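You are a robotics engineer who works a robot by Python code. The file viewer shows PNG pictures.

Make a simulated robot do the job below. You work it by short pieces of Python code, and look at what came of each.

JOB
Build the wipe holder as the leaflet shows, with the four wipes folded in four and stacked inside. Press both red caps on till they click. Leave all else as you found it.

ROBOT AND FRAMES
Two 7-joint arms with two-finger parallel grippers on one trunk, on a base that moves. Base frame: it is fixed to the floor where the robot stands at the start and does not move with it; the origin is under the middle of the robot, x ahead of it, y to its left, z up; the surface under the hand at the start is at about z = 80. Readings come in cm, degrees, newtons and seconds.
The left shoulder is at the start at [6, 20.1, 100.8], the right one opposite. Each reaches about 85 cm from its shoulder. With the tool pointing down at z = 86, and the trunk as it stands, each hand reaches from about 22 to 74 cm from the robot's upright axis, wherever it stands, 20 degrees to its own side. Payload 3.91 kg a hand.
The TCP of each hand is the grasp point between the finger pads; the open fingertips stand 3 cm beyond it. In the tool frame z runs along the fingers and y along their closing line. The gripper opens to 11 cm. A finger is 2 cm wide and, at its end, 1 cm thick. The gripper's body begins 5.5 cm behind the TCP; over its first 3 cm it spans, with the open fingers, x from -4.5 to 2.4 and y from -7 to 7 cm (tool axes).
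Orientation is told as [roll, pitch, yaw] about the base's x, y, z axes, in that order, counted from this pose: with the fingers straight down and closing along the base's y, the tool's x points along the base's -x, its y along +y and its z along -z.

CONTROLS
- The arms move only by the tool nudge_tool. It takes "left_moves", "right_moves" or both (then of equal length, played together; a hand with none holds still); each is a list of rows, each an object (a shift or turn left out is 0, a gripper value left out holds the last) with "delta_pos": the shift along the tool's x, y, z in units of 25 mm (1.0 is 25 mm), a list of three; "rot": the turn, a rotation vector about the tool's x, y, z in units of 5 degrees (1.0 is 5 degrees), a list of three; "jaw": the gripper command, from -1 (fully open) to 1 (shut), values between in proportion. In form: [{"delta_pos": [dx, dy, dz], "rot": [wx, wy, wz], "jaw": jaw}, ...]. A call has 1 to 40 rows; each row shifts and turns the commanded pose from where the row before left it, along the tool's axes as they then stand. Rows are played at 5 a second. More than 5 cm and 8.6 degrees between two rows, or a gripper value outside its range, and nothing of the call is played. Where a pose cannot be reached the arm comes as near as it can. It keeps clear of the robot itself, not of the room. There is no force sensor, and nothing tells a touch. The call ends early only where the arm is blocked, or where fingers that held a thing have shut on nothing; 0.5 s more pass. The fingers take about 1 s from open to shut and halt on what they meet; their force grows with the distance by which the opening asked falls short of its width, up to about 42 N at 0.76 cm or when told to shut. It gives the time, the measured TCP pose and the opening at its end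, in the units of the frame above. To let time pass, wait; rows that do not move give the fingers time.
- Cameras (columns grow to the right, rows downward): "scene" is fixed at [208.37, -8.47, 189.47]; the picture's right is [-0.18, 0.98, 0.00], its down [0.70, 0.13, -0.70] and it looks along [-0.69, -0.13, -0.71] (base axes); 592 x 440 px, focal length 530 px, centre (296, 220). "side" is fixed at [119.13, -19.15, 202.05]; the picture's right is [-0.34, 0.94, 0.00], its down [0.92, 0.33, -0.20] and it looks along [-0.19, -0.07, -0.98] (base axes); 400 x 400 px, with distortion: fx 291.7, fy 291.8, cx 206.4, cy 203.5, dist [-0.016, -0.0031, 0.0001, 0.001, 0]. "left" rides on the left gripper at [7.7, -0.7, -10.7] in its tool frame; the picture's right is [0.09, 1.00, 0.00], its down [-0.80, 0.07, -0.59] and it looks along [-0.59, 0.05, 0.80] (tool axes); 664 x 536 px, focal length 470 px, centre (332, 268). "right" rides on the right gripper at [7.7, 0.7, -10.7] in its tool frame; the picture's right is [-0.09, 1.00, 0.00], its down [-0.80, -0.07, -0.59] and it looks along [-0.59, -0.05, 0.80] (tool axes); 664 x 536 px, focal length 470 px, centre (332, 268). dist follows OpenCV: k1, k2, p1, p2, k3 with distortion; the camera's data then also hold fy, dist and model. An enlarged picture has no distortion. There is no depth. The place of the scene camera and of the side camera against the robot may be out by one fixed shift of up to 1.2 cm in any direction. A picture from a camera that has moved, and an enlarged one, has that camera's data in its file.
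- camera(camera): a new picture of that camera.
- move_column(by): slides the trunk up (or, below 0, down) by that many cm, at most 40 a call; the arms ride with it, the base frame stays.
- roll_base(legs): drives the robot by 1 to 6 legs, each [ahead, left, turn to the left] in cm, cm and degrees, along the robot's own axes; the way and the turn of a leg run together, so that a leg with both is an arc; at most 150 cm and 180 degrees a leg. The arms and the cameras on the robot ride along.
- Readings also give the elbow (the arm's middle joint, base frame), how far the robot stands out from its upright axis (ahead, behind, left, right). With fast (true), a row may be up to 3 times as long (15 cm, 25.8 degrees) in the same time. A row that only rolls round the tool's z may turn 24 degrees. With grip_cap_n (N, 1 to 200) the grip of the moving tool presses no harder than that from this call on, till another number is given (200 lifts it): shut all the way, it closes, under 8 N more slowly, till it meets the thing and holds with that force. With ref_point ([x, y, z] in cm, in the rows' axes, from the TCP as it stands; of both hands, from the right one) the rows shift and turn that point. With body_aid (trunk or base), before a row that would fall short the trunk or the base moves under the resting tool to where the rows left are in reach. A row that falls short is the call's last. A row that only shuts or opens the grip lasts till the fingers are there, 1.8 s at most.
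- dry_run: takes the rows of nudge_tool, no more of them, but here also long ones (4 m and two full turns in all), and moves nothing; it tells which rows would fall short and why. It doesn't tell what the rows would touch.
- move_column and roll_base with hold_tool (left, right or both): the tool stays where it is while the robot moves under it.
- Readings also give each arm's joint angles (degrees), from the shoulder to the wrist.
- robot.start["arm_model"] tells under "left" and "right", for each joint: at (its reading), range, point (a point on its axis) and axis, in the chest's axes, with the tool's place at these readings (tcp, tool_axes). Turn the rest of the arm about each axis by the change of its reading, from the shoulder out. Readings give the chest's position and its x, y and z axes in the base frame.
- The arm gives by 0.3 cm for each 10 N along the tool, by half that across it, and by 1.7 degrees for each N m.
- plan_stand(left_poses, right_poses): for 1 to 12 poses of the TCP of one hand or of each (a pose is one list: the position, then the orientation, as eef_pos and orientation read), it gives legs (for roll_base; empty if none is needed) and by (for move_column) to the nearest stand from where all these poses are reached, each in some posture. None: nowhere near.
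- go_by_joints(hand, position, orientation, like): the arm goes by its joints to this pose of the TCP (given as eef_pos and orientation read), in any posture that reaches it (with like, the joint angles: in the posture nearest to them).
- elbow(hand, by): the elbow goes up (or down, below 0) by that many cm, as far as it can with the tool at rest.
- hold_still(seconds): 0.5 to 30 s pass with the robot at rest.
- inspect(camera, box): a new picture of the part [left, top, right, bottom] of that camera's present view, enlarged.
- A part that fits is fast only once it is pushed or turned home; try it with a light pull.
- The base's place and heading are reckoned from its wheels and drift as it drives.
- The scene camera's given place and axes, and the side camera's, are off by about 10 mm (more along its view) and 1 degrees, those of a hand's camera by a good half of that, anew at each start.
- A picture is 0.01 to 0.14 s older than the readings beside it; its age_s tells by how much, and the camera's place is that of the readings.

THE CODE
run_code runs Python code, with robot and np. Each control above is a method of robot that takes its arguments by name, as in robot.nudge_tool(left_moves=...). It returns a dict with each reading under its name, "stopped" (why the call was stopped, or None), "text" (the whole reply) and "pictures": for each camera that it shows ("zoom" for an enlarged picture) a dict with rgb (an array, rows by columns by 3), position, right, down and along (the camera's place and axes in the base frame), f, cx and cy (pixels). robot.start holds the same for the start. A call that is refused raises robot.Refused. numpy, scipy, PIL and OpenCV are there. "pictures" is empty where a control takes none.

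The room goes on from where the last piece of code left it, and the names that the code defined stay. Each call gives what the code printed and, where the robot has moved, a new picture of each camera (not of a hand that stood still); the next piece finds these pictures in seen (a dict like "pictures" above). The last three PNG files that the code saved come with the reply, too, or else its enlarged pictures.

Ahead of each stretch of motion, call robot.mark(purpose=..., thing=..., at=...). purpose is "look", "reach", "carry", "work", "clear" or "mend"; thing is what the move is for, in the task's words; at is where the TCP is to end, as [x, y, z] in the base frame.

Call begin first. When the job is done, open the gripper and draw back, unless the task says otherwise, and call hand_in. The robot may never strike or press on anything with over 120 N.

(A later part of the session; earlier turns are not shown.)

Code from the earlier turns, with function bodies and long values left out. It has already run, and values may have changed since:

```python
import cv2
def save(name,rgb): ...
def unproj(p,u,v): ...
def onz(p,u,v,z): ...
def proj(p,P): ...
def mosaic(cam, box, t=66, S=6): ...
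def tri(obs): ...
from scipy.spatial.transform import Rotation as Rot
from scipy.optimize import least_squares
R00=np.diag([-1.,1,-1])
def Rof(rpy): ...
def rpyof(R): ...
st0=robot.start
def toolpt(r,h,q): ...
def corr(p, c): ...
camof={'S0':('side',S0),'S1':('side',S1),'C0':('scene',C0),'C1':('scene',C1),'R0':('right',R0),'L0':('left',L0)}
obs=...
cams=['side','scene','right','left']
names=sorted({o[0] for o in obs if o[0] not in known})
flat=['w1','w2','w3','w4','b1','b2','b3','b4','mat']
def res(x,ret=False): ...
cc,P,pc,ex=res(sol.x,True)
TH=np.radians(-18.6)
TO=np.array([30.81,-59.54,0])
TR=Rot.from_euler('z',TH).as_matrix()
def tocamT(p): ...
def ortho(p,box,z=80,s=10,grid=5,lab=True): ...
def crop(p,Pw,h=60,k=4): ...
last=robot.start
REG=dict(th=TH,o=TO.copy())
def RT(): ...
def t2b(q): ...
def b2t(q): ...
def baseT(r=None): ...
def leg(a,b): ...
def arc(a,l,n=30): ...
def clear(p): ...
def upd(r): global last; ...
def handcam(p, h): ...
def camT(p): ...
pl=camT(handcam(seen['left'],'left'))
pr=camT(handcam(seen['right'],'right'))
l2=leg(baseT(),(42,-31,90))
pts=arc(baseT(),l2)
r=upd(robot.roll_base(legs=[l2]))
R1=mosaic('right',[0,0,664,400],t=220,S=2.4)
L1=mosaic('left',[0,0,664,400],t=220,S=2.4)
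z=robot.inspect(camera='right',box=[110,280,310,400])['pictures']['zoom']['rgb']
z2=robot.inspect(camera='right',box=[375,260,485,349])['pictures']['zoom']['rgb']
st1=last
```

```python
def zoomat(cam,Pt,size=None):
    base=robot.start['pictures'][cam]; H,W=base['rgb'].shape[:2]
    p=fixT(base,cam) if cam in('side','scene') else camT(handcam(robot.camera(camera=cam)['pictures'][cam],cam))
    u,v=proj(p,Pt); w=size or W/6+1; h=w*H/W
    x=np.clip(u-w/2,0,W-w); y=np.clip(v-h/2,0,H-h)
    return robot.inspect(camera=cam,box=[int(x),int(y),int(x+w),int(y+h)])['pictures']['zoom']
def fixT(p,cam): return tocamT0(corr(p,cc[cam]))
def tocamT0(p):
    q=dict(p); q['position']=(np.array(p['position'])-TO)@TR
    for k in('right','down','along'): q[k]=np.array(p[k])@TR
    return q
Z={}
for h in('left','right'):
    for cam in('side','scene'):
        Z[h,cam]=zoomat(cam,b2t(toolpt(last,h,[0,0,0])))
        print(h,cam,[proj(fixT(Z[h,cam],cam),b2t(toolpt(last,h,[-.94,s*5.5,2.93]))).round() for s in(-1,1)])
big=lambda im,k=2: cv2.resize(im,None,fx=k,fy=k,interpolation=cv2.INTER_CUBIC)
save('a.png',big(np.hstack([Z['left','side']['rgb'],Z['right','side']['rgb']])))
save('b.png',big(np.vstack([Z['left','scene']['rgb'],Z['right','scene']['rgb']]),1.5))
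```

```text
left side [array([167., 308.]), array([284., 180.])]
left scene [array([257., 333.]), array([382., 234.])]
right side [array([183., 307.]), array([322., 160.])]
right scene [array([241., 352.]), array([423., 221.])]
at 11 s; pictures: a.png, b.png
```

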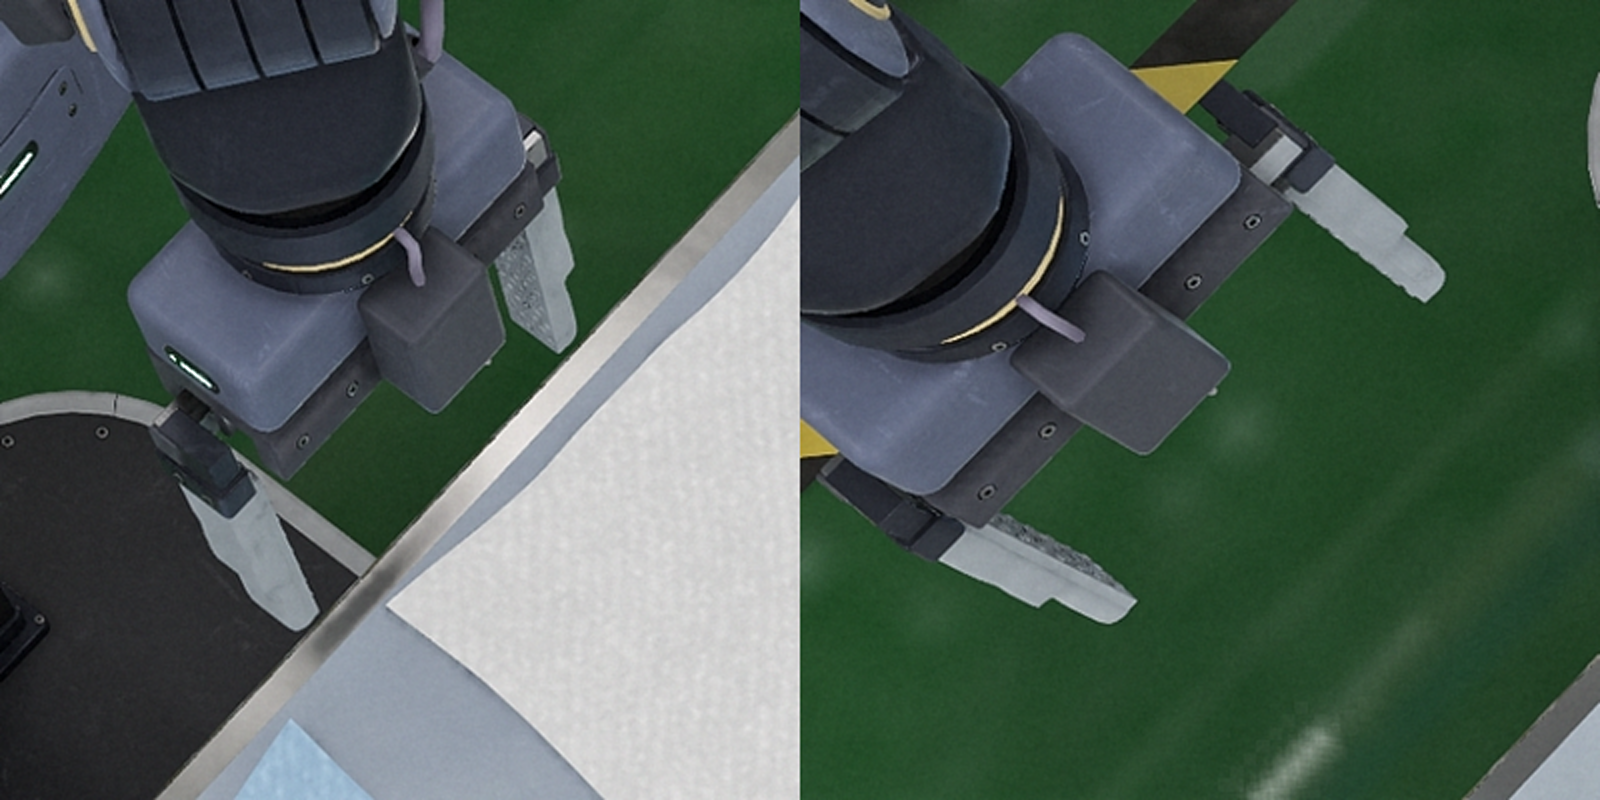

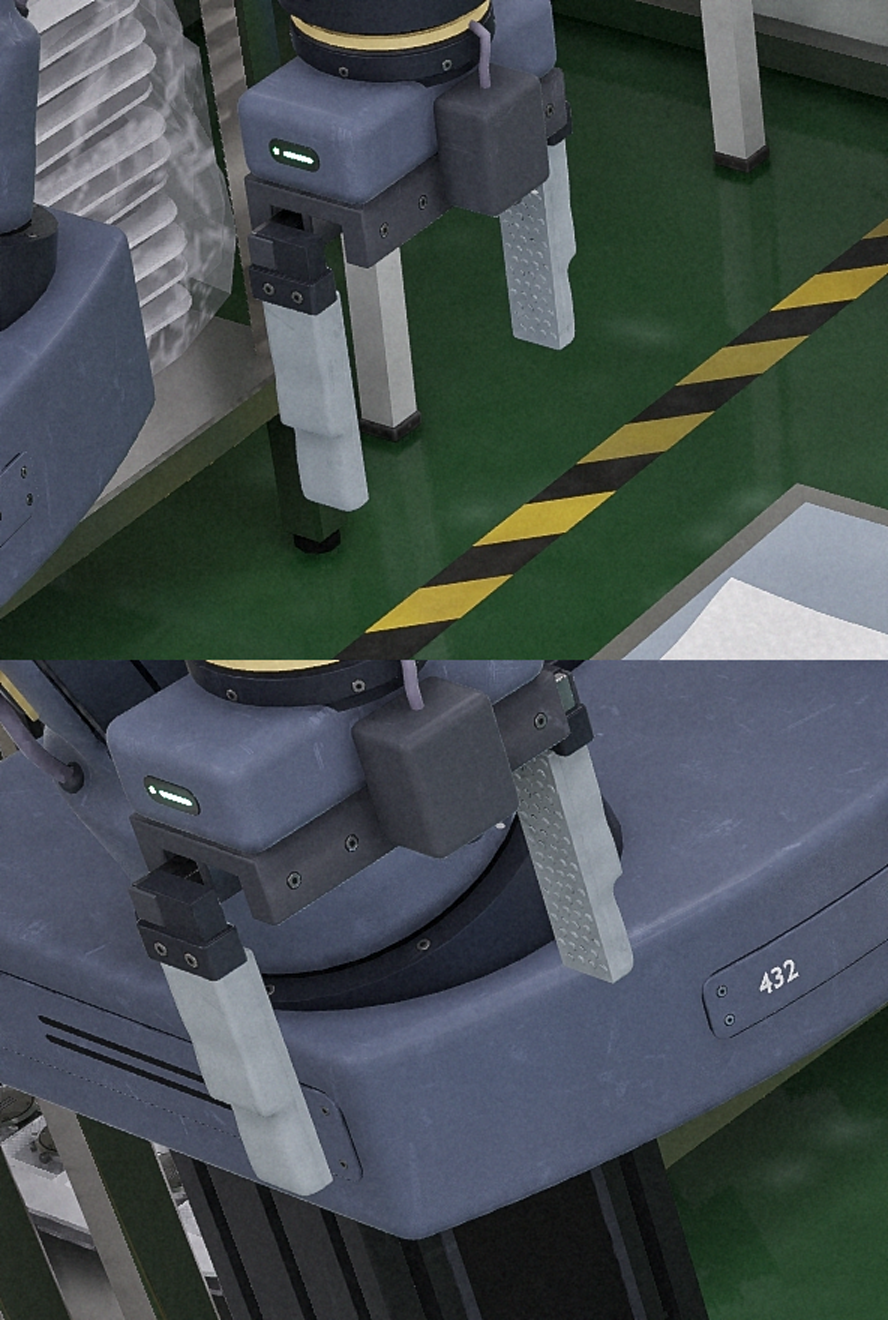

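```python
PICS={k:(c,p,0 if c in('left','right') else None) for k,(c,p) in camof.items()}
PICS.update(R1=('right',R1,1),L1=('left',L1,1))
for (h,cam),p in Z.items(): PICS['Z1'+h+cam]=(cam,p,None)
OBS=[(n,k,u,v,2.5 if n[0]!='f' else 5) for n,k,u,v in obs]
TOOL={}
def addtool(pre,r,stand):
    for h in('right','left'):
        for s,(a,b) in zip('abcd',[(1,-1),(-1,-1),(1,1),(-1,1)]): TOOL[pre+h[0]+s]=(r,h,a,b,stand)
addtool('',st0,0); addtool('1',st1,1)
OBS+=[(n,k,u,v,2.5) for n,k,u,v in [
('1lb','Z1leftside',319/2,610/2),('1ld','Z1leftside',560/2,353/2),('1rb','Z1rightside',337/2,600/2),('1rd','Z1rightside',625/2,303/2),
('1lb','Z1leftscene',369/1.5,499/1.5),('1ld','Z1leftscene',557/1.5,349/1.5),('1lc','Z1leftscene',513/1.5,337/1.5),
('1rb','Z1rightscene',333/1.5,520/1.5),('1rd','Z1rightscene',614/1.5,322/1.5),('1rc','Z1rightscene',565/1.5,304/1.5),
('b3','R1',990,636),('b2','R1',1586,603),('g1','R1',791,257),('g2','R1',506,513),('pin1','R1',1300,857),
('b2','L1',694,547),('w3','L1',835,553),('w2','L1',1487,611),('h4','L1',558,635),('h1','L1',1054,699),('cap2','L1',1190,717)]]
REGS={0:np.array([TO[0],TO[1],TH]),1:np.array([TO[0],TO[1],TH])}
FLAT=list(flat); SAME=[['h1','h2','h3','h4'],['pin1','pin2']]; FLOOR=['f1','f2','f3']
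PT={n:b2t(P[n]) for n in names}; FG=np.array([0.94,2.93]); ZT=80.0
def toT(reg,q,vec=False):
    Rm=Rot.from_euler('z',reg[2]).as_matrix()
    return (np.asarray(q,float)-(0 if vec else np.array([reg[0],reg[1],0])))@Rm
def picT(k,cc_=None,regs=None):
    c,p,s=PICS[k]; q=corr(p,(cc_ or cc)[c]); reg=(regs or REGS)[s or 0]
    q['position']=toT(reg,q['position'])
    for a in('right','down','along'): q[a]=toT(reg,q[a],True)
    return q
def BA(verbose=True,thr=1.6):
    global cc,FG,ZT
    nm=sorted({o[0] for o in OBS if o[0] not in TOOL}); ss=[s for s in sorted(REGS) if s]
    for n in nm:
        if n not in PT: PT[n]=tri([(picT(o[1]),o[2],o[3]) for o in OBS if o[0]==n])[0]
    by={}
    for i,o in enumerate(OBS): by.setdefault(o[1],[]).append(i)
    UV=np.array([o[2:4] for o in OBS],float); SG=np.array([o[4] for o in OBS],float)[:,None]
    tl={n:(np.array(r[h+'_eef_pos']),Rof(r[h+'_orientation']),a,b,r[h+'_finger_gap']/2,s) for n,(r,h,a,b,s) in TOOL.items() if any(o[0]==n for o in OBS)}
    def unpack(x):
        c={k:x[6*i:6*i+6] for i,k in enumerate(cams)}; regs={0:REGS[0]}
        for i,s in enumerate(ss): regs[s]=x[27+3*i:30+3*i]
        o=27+3*len(ss); Pp={n:x[o+3*i:o+3+3*i] for i,n in enumerate(nm)}
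        return c,regs,Pp
    def f(x):
        c,regs,Pp=unpack(x); zt,hw,tz=x[24:27]
        for n,(p0,Rm,a,b,g,s) in tl.items(): Pp[n]=toT(regs[s],p0+Rm@[a*hw,b*g,tz])
        E=np.zeros((len(OBS),2))
        for k,ii in by.items(): E[ii]=proj(picT(k,c,regs),np.array([Pp[OBS[i][0]] for i in ii]))
        r=list(((E-UV)/SG).ravel())
        for k in cams:
            s=(1.0,0.8) if k in('side','scene') else (0.4,0.45)
            r+=list(c[k][:3]/s[0])+list(c[k][3:]/s[1])
        r+=[(Pp[n][2]-zt+(0.1 if n=='mat' else 0))/0.05 for n in FLAT]+[Pp[n][2]/0.3 for n in FLOOR]
        for g in SAME: r+=[(Pp[n][2]-Pp[g[0]][2])/0.05 for n in g[1:]]
        r+=[(hw-0.95)/0.1,(tz-3)/0.1]
        return np.array(r)
    x0=np.concatenate([cc[k] for k in cams]+[[ZT,*FG]]+[REGS[s] for s in ss]+[PT[n] for n in nm])
    sol=least_squares(f,x0,loss='soft_l1',f_scale=1.5)
    cc,regs,Pp=unpack(sol.x); REGS.update(regs); PT.update(Pp); ZT=sol.x[24]; FG=sol.x[25:27]
    r=f(sol.x)
    if verbose:
        print('cost',sol.cost,'zt',ZT,FG); print(cc); print({s:(REGS[s][:2],np.degrees(REGS[s][2]).round(2)) for s in REGS})
        for i,o in enumerate(OBS):
            if np.abs(r[2*i:2*i+2]).max()>thr: print(o,r[2*i:2*i+2]*o[4])
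def usereg(s): REG['th']=REGS[s][2]; REG['o']=np.array([REGS[s][0],REGS[s][1],0])
BA(); usereg(1); print(baseT())
for n in ['w1','w2','w3','w4','b1','b2','b3','b4','pin1','pin2','g1','g2']: print(n,PT[n])
```

```text
cost 20.647735792158528 zt 80.0711822473354 [0.95 2.93]
{'side': array([-0.44, -0.49,  1.1 , -0.29,  0.31, -0.38]), 'scene': array([-0.31,  1.28,  1.23, -0.13, -0.33,  0.15]), 'right': array([-0.08, -0.39,  0.53, -0.18,  0.25, -0.4 ]), 'left': array([-0.36,  0.11,  0.16,  0.26, -0.26, -0.18])}
{0: (array([ 30.81, -59.54]), np.float64(-18.6)), 1: (array([ 30.88, -59.36]), np.float64(-18.26))}
('mat', 'S1', 520, 775, 2.5) [-0.39  4.89]
[ 41.79 -31.14  90.46]
w1 [ 8.15  2.08 80.05]
w2 [ 8.95 30.24 80.07]
w3 [36.96 29.94 80.08]
w4 [36.21  1.76 80.07]
b1 [42.09  2.09 80.07]
b2 [42.88 30.19 80.07]
b3 [70.91 29.76 80.08]
b4 [70.17  1.67 80.08]
pin1 [58.44 35.99 89.57]
pin2 [79.62 57.2  89.56]
g1 [78.98 10.93 80.14]
g2 [92.55 21.09 80.28]
at 11 s; pictures: none, as the robot has not moved
```

```python
from scipy.interpolate import PchipInterpolator, CubicSpline
from scipy.spatial.transform import Slerp, RotationSpline
TIP=3.0
def ori(yaw=0,lean=(0,0)):
    # yaw 0: camera toward -v, fingers closing along u. lean: wrist leans toward +u, +v by these degrees
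    return Rot.from_rotvec(np.radians([-lean[1],lean[0],0])).as_matrix()@Rot.from_euler('z',90+yaw,degrees=True).as_matrix()@R00
def meas(h,r=None):
    r=r or last; Rm=RT().T@Rof(r[h+'_orientation']); return b2t(r[h+'_eef_pos'])+Rm[:,2]*TIP,Rm
CMD={}; GAP={'left':11.,'right':11.}
def start(h,keep): return CMD[h] if (keep and h in CMD) else meas(h)
def ease(t): return t*t*(3-2*t)
def path(h,wps,n=None,keep=False,v=3.0,w=6.0,gaps=None,prof=ease):
    """wps: list of (tip,R or None). Smooth curve through them; gaps: list of (fraction,gap)."""
    p0,R0=start(h,keep); Ps=[p0]+[np.array(q[0],float) for q in wps]; Rs=[R0]
    for q in wps: Rs.append(Rs[-1] if q[1] is None else q[1])
    Ps=np.array(Ps); ro=Rot.from_matrix(Rs)
    ang=np.degrees((ro[:-1].inv()*ro[1:]).magnitude()); d=np.linalg.norm(np.diff(Ps,axis=0),axis=1)
    seg=np.maximum(np.hypot(d/v,ang/w*0.9),1e-3); s=np.r_[0,np.cumsum(seg)]
    if n is None: n=int(max(2,np.ceil(s[-1]*1.3+1)))
    f=PchipInterpolator(s,Ps); rv=PchipInterpolator(s,(ro*ro[0].inv()).as_rotvec())
    t=prof(np.arange(1,n+1)/n)*s[-1]
    g=[GAP[h]]*n if not gaps else np.interp(np.arange(1,n+1)/n,[0]+[a for a,b in gaps],[GAP[h]]+[b for a,b in gaps])
    return [(f(x),(Rot.from_rotvec(rv(x))*ro[0]).as_matrix(),gg) for x,gg in zip(t,g)]
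def rows(h,ps,keep):
    p,Rm=start(h,keep); out=[]
    for q,R2,g in ps:
        d=Rm.T@((q-R2[:,2]*TIP)-(p-Rm[:,2]*TIP)); w=Rot.from_matrix(Rm.T@R2).as_rotvec()
        out.append(dict(delta_pos=[float(x) for x in d/2.5],rot=[float(x) for x in np.degrees(w)/5],jaw=float(np.clip(1-2*g/11,-1,1)))); p,Rm=q,R2
    return out
def show(h):
    p,Rm=meas(h); s=f"{h} tip {p} gap {last[h+'_finger_gap']} j {np.round(last[h+'_joint angles']).astype(int)} elb {b2t(last[h+'_elbow']).round()}"
    if h in CMD: s+=f" err {p-CMD[h][0]} rot {np.degrees(Rot.from_matrix(Rm@CMD[h][1].T).as_rotvec())}"
    print(s)
def play(left=None,right=None,keep=False,dry=False,**kw):
    ps={h:list(p) for h,p in (('left',left),('right',right)) if p}
    n=max(len(p) for p in ps.values())
    for p in ps.values(): p+= [p[-1]]*(n-len(p))
    a={h+'_moves':rows(h,p,keep) for h,p in ps.items()}
    for k,rr in a.items():
        m=(max(np.linalg.norm(x['delta_pos'])*2.5 for x in rr),max(np.linalg.norm(x['rot'])*5 for x in rr))
        if dry: print(k,n,'rows, max step',np.round(m,1))
    if dry:
        r=robot.dry_run(**a); print(r['text']); return r
    r=upd(robot.nudge_tool(**a,**kw))
    for h,p in ps.items(): CMD[h]=p[-1][:2]; GAP[h]=p[-1][2]; show(h)
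    return r
def both(wl,wr,gl=None,gr=None,n=None,**kw):
    n=n or max(len(path('left',wl,**kw)),len(path('right',wr,**kw)))
    return dict(left=path('left',wl,n=n,gaps=gl,**kw),right=path('right',wr,n=n,gaps=gr,**kw))
def mark(purpose,thing,tip): robot.mark(purpose=purpose,thing=thing,at=[float(x) for x in t2b(np.array(tip,float)+[0,0,TIP]).round(1)])
show('left');show('right')
gL=np.array([9.75,4.35,80]); gR=np.array([34.65,3.9,80])
pp=both([(gL+[3,1,12],ori(-70)),(gL+[0,0,4],ori(-90))],[(gR+[6,0,12],ori(70)),(gR+[0,0,4],ori(90))],[(0.8,3.0)],[(0.8,3.0)])
play(**pp,dry=True)
```

```text
left tip [ 39.47  13.06 106.33] gap 11.0 j [-35  34  -6  91 -15  66  37] elb [ 22. -10. 143.]
right tip [ 78.26   4.81 110.93] gap 11.0 j [ 22   1   8 103 -21  71  -8] elb [ 74. -25. 144.]
left_moves 30 rows, max step [2.  4.5]
right_moves 30 rows, max step [2.6 4.5]
every row is in reach
at 11 s; pictures: scene, side
```

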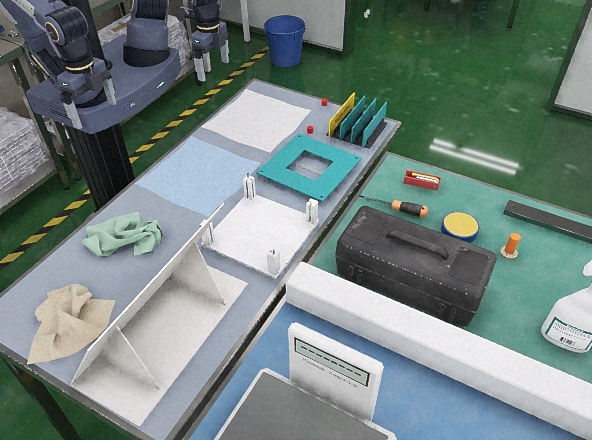

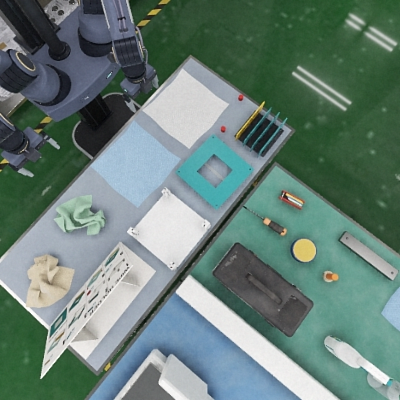

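```python
mark('reach','white wipe',gL)
pp=both([(gL+[3,1,12],ori(-70)),(gL+[0,0,3],ori(-90))],[(gR+[6,0,12],ori(70)),(gR+[0,0,3],ori(90))],[(0.8,3.0)],[(0.8,3.0)],n=21)
r=play(**pp); print(r['chest position'],baseT())
```

```text
left tip [ 9.73  4.25 83.1 ] gap 2.98 j [ 17  37  -9 120 -42  20 -74] elb [  7.  -6. 136.] err [-0.02 -0.1   0.1 ] rot [-0.1  -0.1  -0.14]
right tip [34.67  3.95 83.08] gap 3.0 j [-22  66  21 103 -60  43  -1] elb [ 56.   3. 130.] err [0.02 0.05 0.08] rot [-0.   -0.3  -0.24]
[60.85, -102.04, 112.81] [ 41.77 -31.15  90.46]
at 16 s; pictures: scene, right, left, side
```

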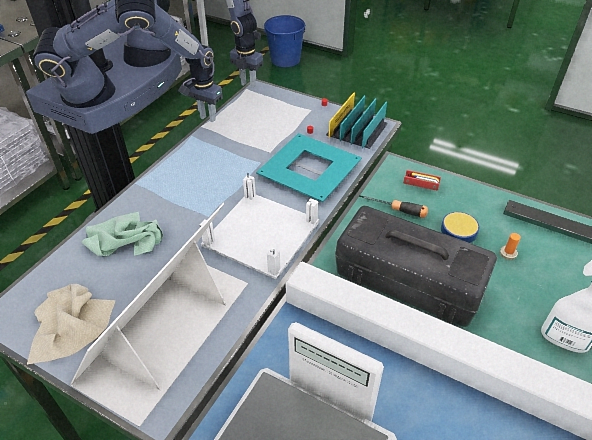

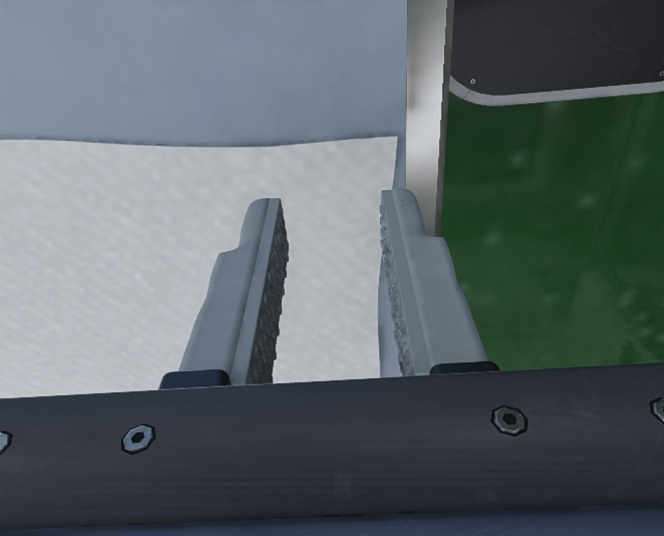

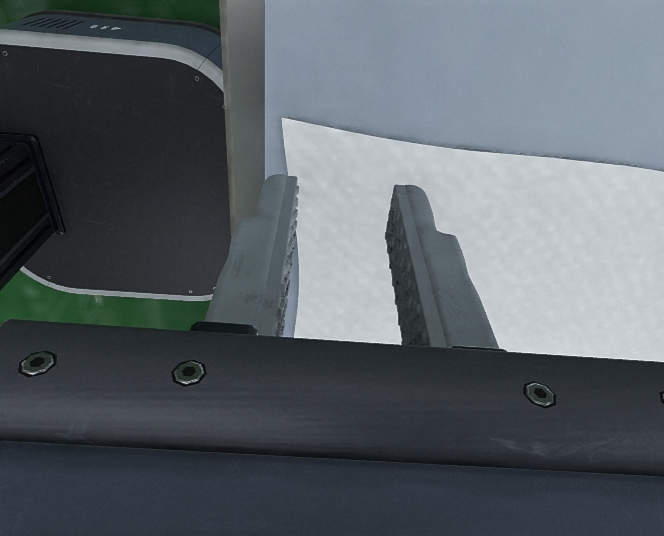

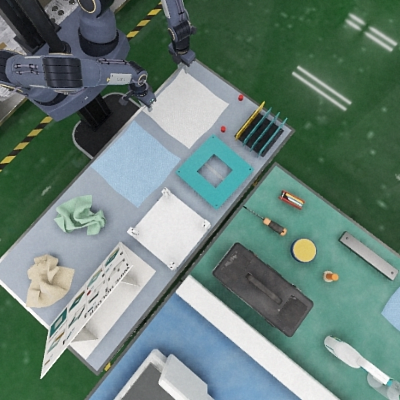

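```python
def hc(h,p=None): return camT(handcam(p or seen[h],h))
print(onz(hc('left'),282,118,80.1),onz(hc('right'),397.5,136,80.1))
print(onz(hc('left'),296,337,80.1),onz(hc('right'),380,376,80.1))
PICS['L2']=('left',seen['left'],1); PICS['R2']=('right',seen['right'],1)
OBS+=[('w1','L2',282,118,1.2),('w4','R2',397.5,136,1.2)]
```

```text
[ 7.98  1.9  80.1 ] [36.08  1.54 80.1 ]
[18.83  2.82 80.1 ] [23.51  2.46 80.1 ]
at 16 s; pictures: none, as the robot has not moved
```

```python
gL=np.array([9.65,4.2,79.8]); gR=np.array([34.55,3.8,79.8])
r=play(**both([(gL,ori(-90))],[(gR,ori(90))],n=5))
def grip(gl=None,gr=None,n=1,**kw):
    a={}
    for h,g in(('left',gl),('right',gr)):
        if g is not None: a[h]=[(CMD[h][0],CMD[h][1],GAP[h]+(g-GAP[h])*(i+1)/n) for i in range(n)]
    return play(**a,keep=True,**kw)
r=grip(0,0)
```

```text
left tip [ 9.65  4.26 80.11] gap 2.98 j [ 16  43 -12 119 -45  14 -72] elb [  7.  -3. 134.] err [-0.    0.06  0.31] rot [ 0.1  -0.   -0.14]
right tip [34.54  3.75 80.07] gap 3.0 j [-22  70  18 102 -64  39   1] elb [ 55.   4. 128.] err [-0.01 -0.05  0.27] rot [-0.    0.2   0.26]
left tip [ 9.77  4.3  80.12] gap 0.22 j [ 15  43 -12 119 -45  14 -71] elb [  8.  -3. 134.] err [0.12 0.1  0.32] rot [ 0.3   0.1  -0.14]
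right tip [34.47  3.78 80.07] gap 0.23 j [-23  70  18 102 -64  39   1] elb [ 54.   4. 128.] err [-0.08 -0.02  0.27] rot [0.1  0.2  0.36]
at 23 s; pictures: scene, right, left, side
```

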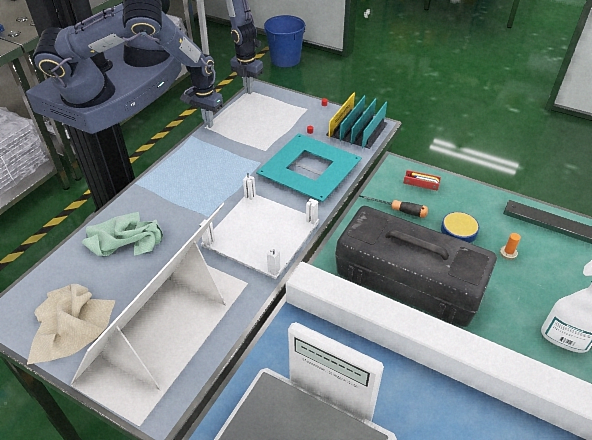

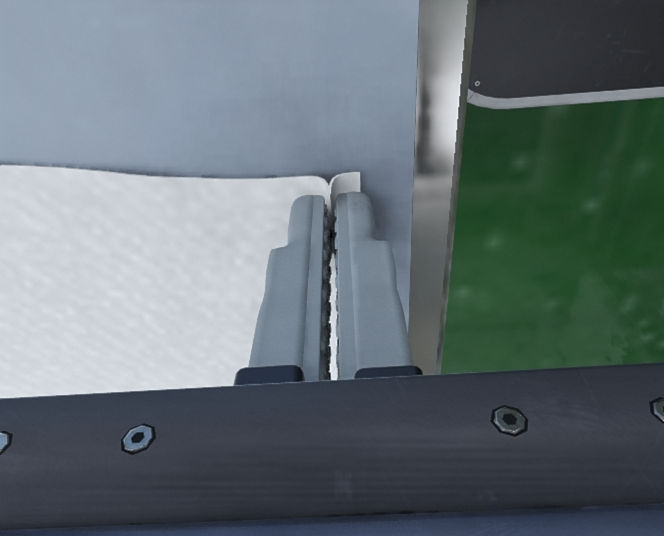

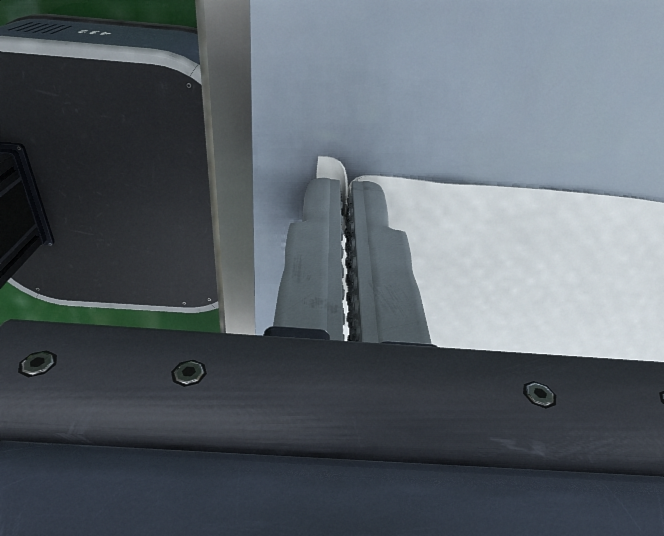

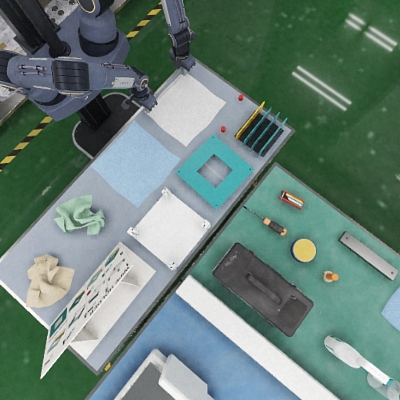

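```python
def view(cam,box,z=80.1,s=24,grid=2,zs=(80,)):
    base=fixT(robot.start['pictures'][cam],cam)
    c=np.array([[a,b,zz] for a in(box[0],box[2]) for b in(box[1],box[3]) for zz in (z,)+tuple(zs)]); uv=proj(base,c)
    H,W=base['rgb'].shape[:2]
    bb=[int(max(0,uv[:,0].min()-2)),int(max(0,uv[:,1].min()-2)),int(min(W,uv[:,0].max()+2)),int(min(H,uv[:,1].max()+2))]
    m=fixT(mosaic(cam,bb,t=66 if cam=='side' else 98),cam)
    return m,ortho(m,box,z,s,grid)
m,im=view('side',[2,-2,44,34]); save('a.png',im)
z=robot.inspect(camera='right',box=[270,140,400,245])['pictures']['zoom']['rgb']; save('b.png',z)
```

```text
at 23 s; pictures: a.png, b.png
```

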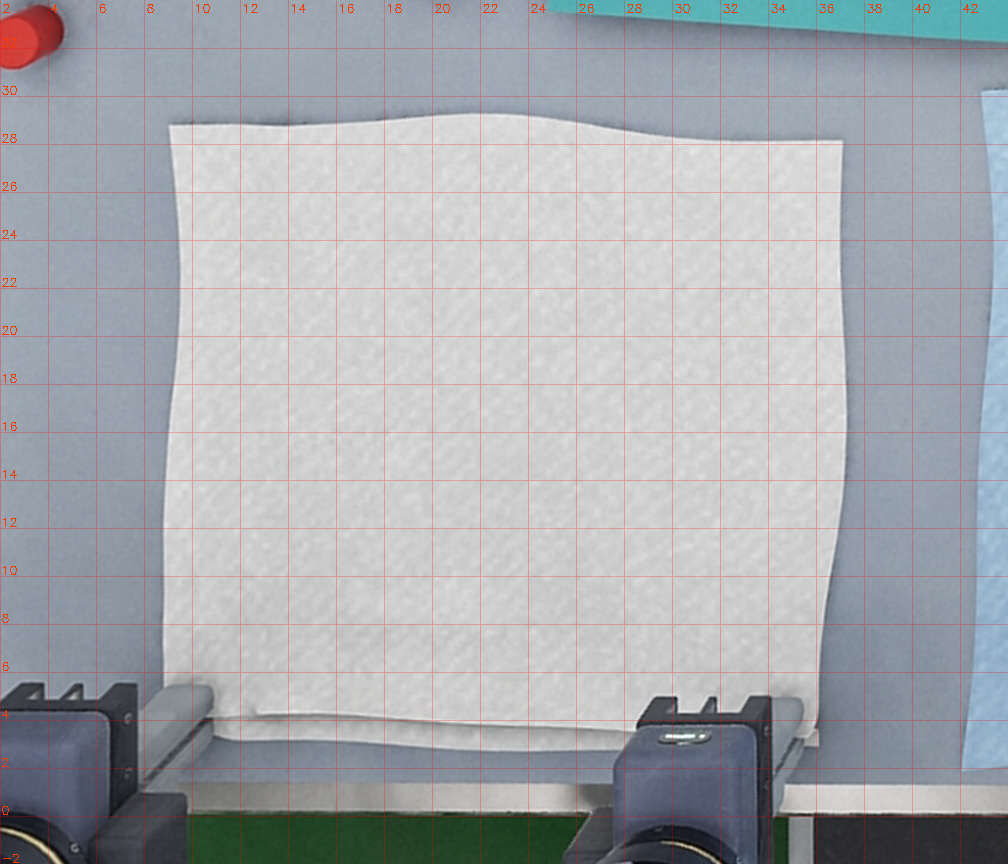

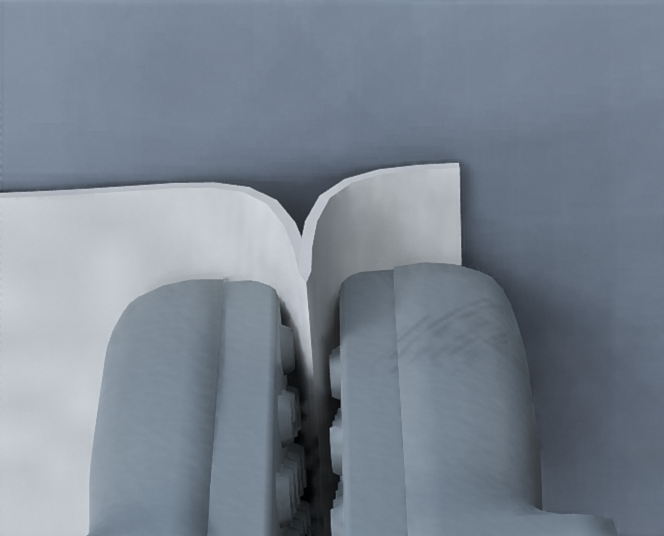

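```python
def foldpath(h,end,H,Rend,n=18,keep=True):
    p0,R0=start(h,keep); end=np.array(end,float); rv=Rot.from_matrix(Rend@R0.T).as_rotvec(); out=[]
    for t in ease(np.arange(1,n+1)/n):
        s=0.5*t+0.5*(1-np.cos(np.pi*t))/2
        p=p0+(end-p0)*s; p[2]+=H*np.sin(np.pi*t)
        out.append((p,Rot.from_rotvec(rv*t).as_matrix()@R0,GAP[h]))
    return out
eL=np.array([10.7,25.3,82.0]); eR=np.array([35.55,24.65,82.0])
pp=dict(left=foldpath('left',eL,9,ori(-91,(0,12))),right=foldpath('right',eR,9,ori(89,(0,12))))
r=robot.dry_run(**{h+'_moves':rows(h,p,True) for h,p in pp.items()}); print(r['text'])
if 'every row' in r['text']:
    mark('work','white wipe',eL)
    play(**pp,keep=True)
    m,im=view('side',[2,-2,44,34]); save('a.png',im)
    m,im=view('scene',[2,-2,44,34]); save('b.png',m['rgb'])
```

```text
every row is in reach
left tip [10.66 25.33 81.98] gap 0.22 j [ 15  66   4  58 -28  67 -88] elb [ 10.   4. 123.] err [-0.04  0.03 -0.02] rot [-0.1   0.11 -0.06]
right tip [35.46 24.65 82.  ] gap 0.23 j [-13  89  28  40 -44  78 -49] elb [ 55.   8. 116.] err [-0.09 -0.   -0.  ] rot [-0.1   0.11  0.34]
at 27 s; pictures: scene, right, left, side, a.png, b.png
```

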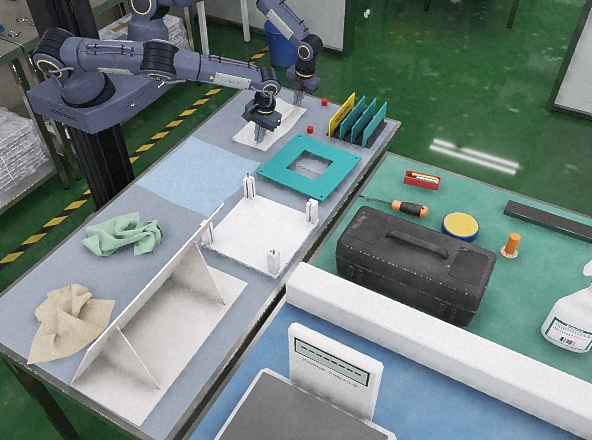

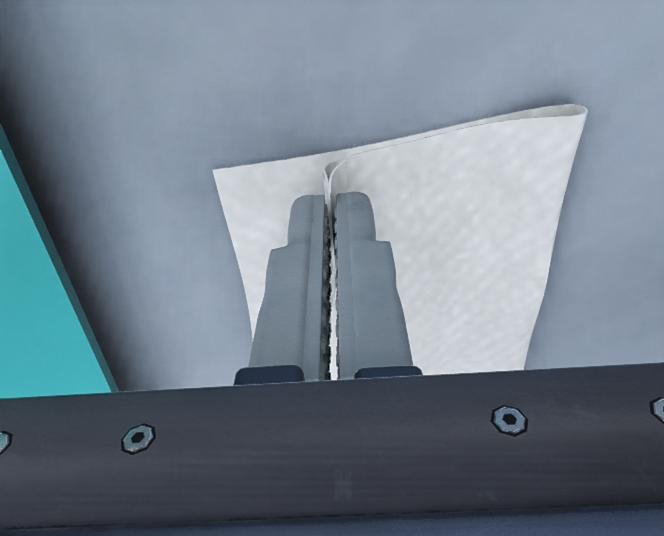

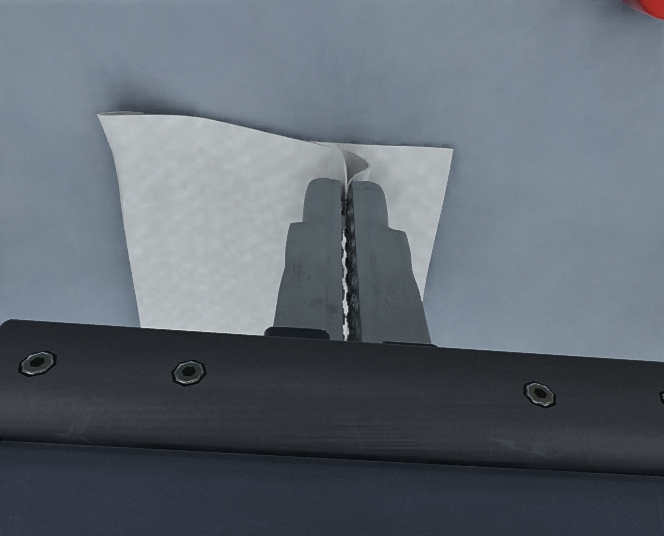

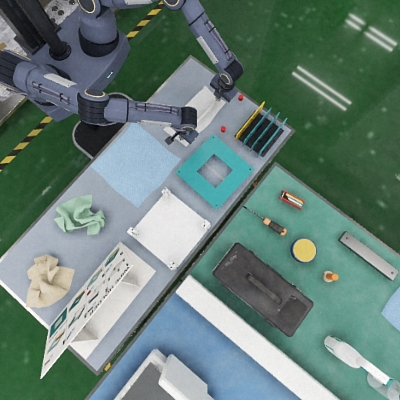

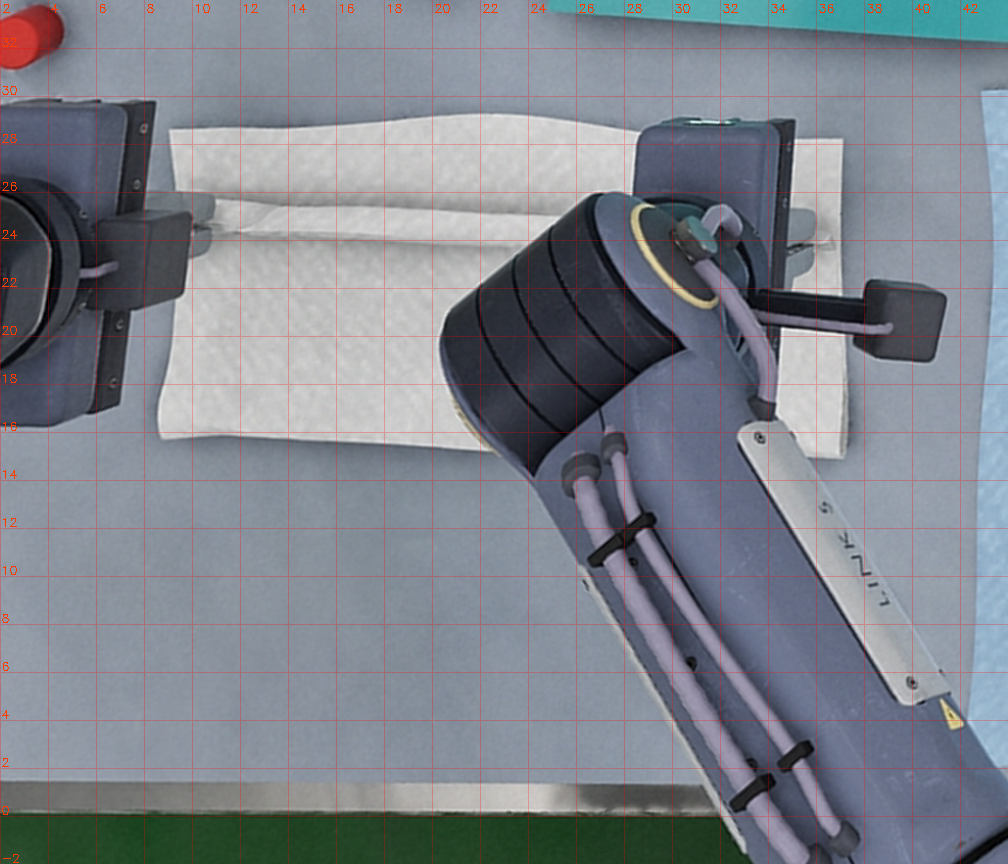

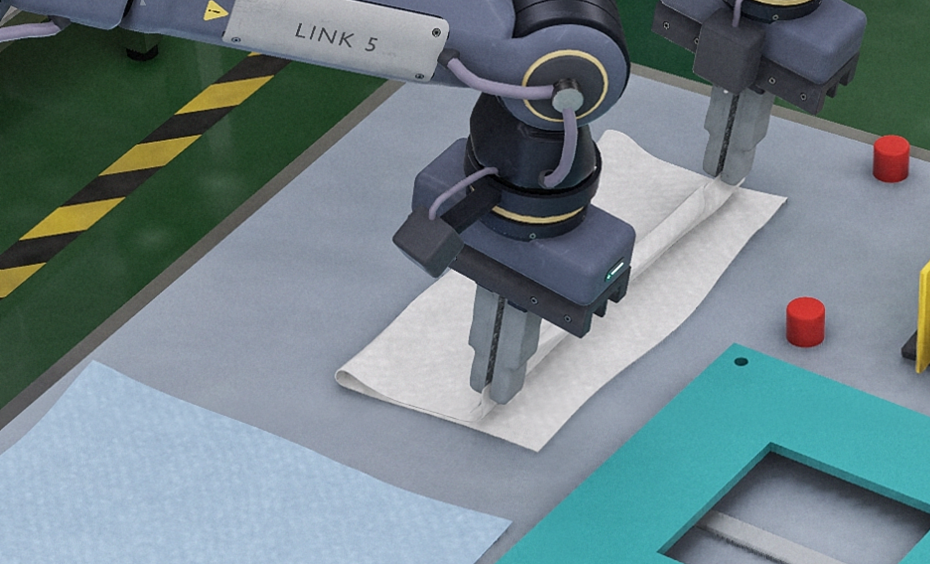

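```python
mark('clear','white wipe',eL)
r=grip(3.0,3.0)
m,im=view('scene',[2,8,44,34]); save('b.png',m['rgb'])
```

```text
left tip [10.61 25.34 81.97] gap 3.02 j [ 15  66   4  58 -28  67 -88] elb [ 10.   4. 123.] err [-0.09  0.04 -0.03] rot [-0.1   0.01 -0.06]
right tip [35.47 24.59 82.02] gap 3.04 j [-13  89  28  40 -44  78 -49] elb [ 55.   8. 116.] err [-0.08 -0.06  0.02] rot [-0.2   0.01  0.34]
at 28 s; pictures: scene, right, left, side, b.png
```

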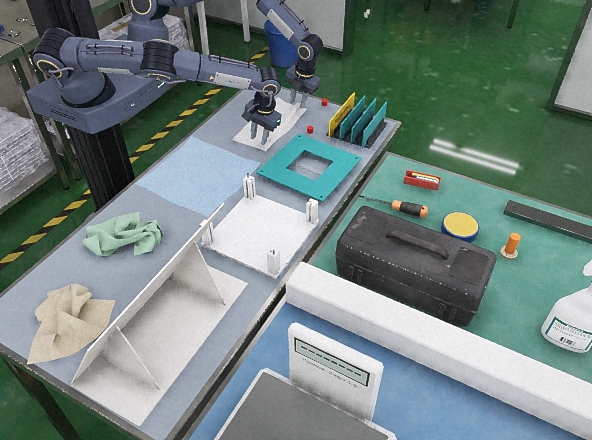

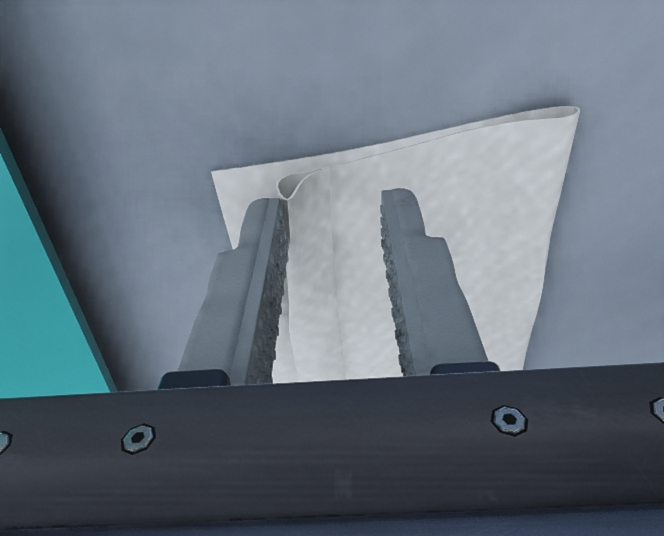

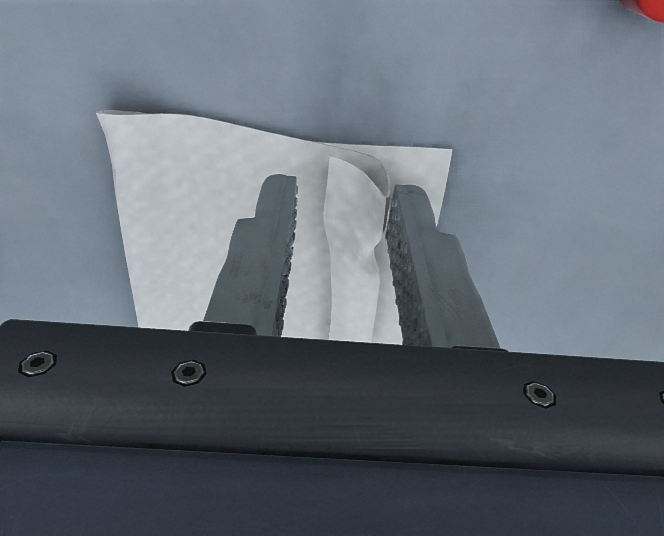

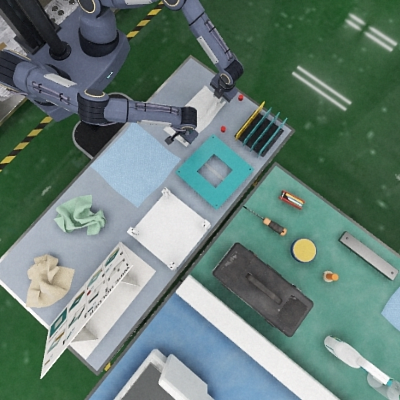

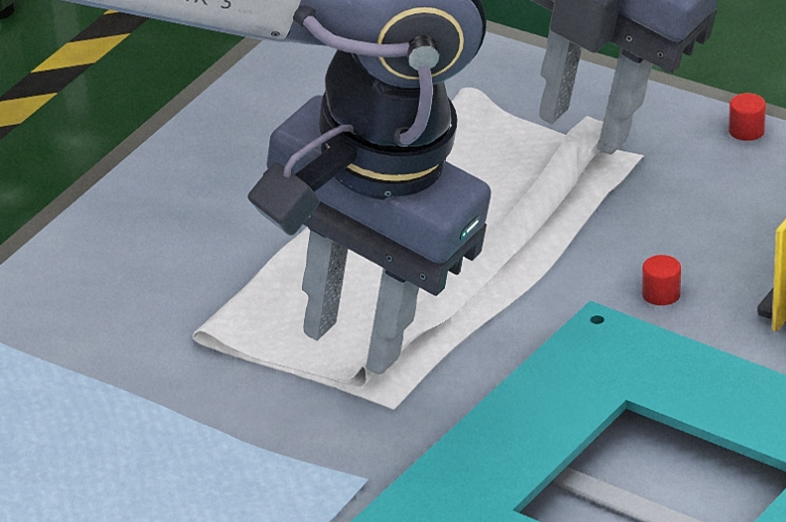

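```python
r=play(**both([(eL+[0,2.2,0],ori(-91))],[(eR+[0,2.2,0],ori(89))],n=5))
m,im=view('scene',[2,8,44,34]); save('b.png',m['rgb'])
```

```text
left tip [10.76 27.46 82.02] gap 3.02 j [ 16  61   4  68 -30  50 -86] elb [  9.   3. 126.] err [ 0.06 -0.04  0.02] rot [ 0.2   0.1  -0.04]
right tip [35.56 26.81 82.05] gap 3.04 j [-13  83  25  52 -50  64 -41] elb [ 57.   7. 119.] err [ 0.01 -0.04  0.05] rot [ 0.21  0.4  -0.14]
at 30 s; pictures: scene, right, left, side, b.png
```

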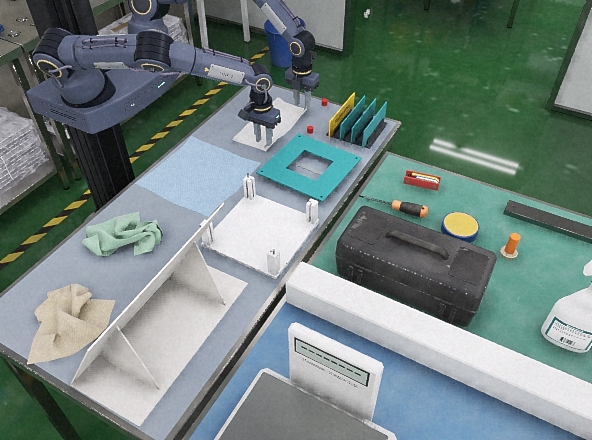

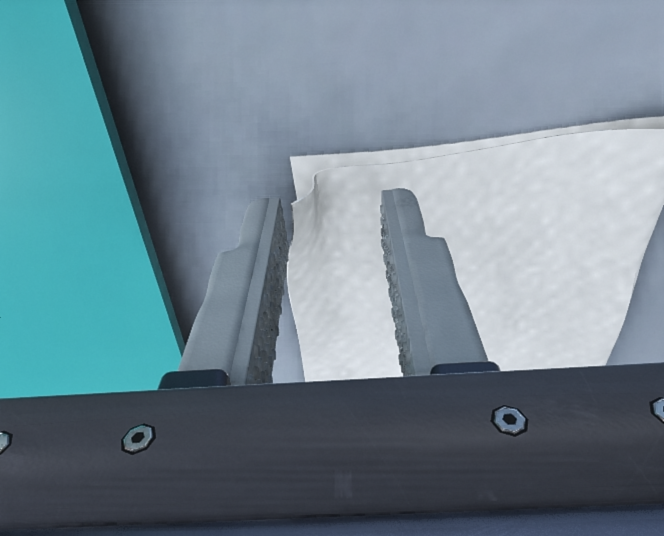

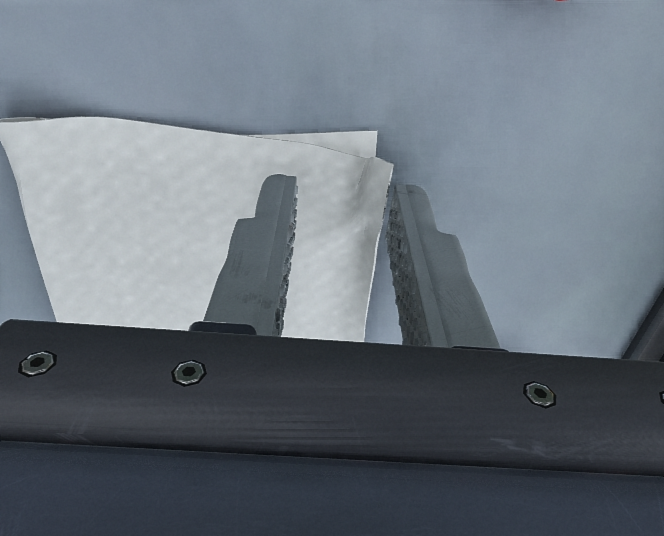

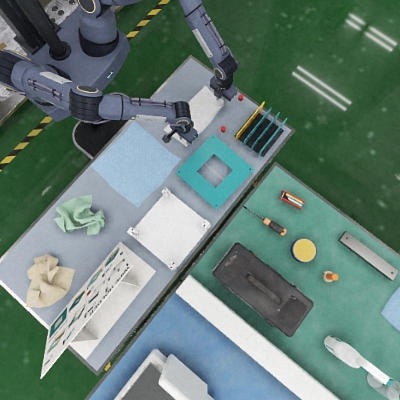

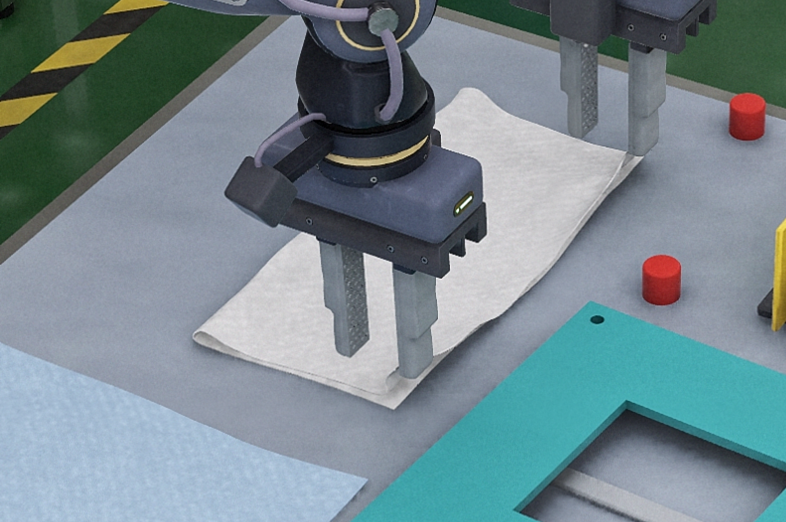

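```python
g2=np.array([10.9,22.0,80])
mark('reach','white wipe',g2)
pp=both([(eL+[0,1.5,5],ori(-75)),(g2+[0,0,6],ori(-10,(-3,0))),(g2+[0,0,3.5],ori(0,(-3.5,0)))],
        [(eR+[2,1,8],ori(89)),([68.6,3.9,88],ori(90))],[(0.8,3.6)],None,n=19)
r=play(**pp)
m,im=view('side',[2,8,44,34]); save('a.png',im)
```

```text
left tip [10.92 22.02 83.51] gap 3.62 j [  7  53 -14  82  -8  42 -10] elb [ 12.   1. 131.] err [0.02 0.02 0.01] rot [-0.2   0.   -0.04]
right tip [68.57  3.95 88.05] gap 3.04 j [ 30  31  21 126 -60  36 -49] elb [ 80. -10. 137.] err [-0.03  0.05  0.05] rot [-0.1  -0.3  -0.14]
at 35 s; pictures: scene, right, left, side, a.png
```

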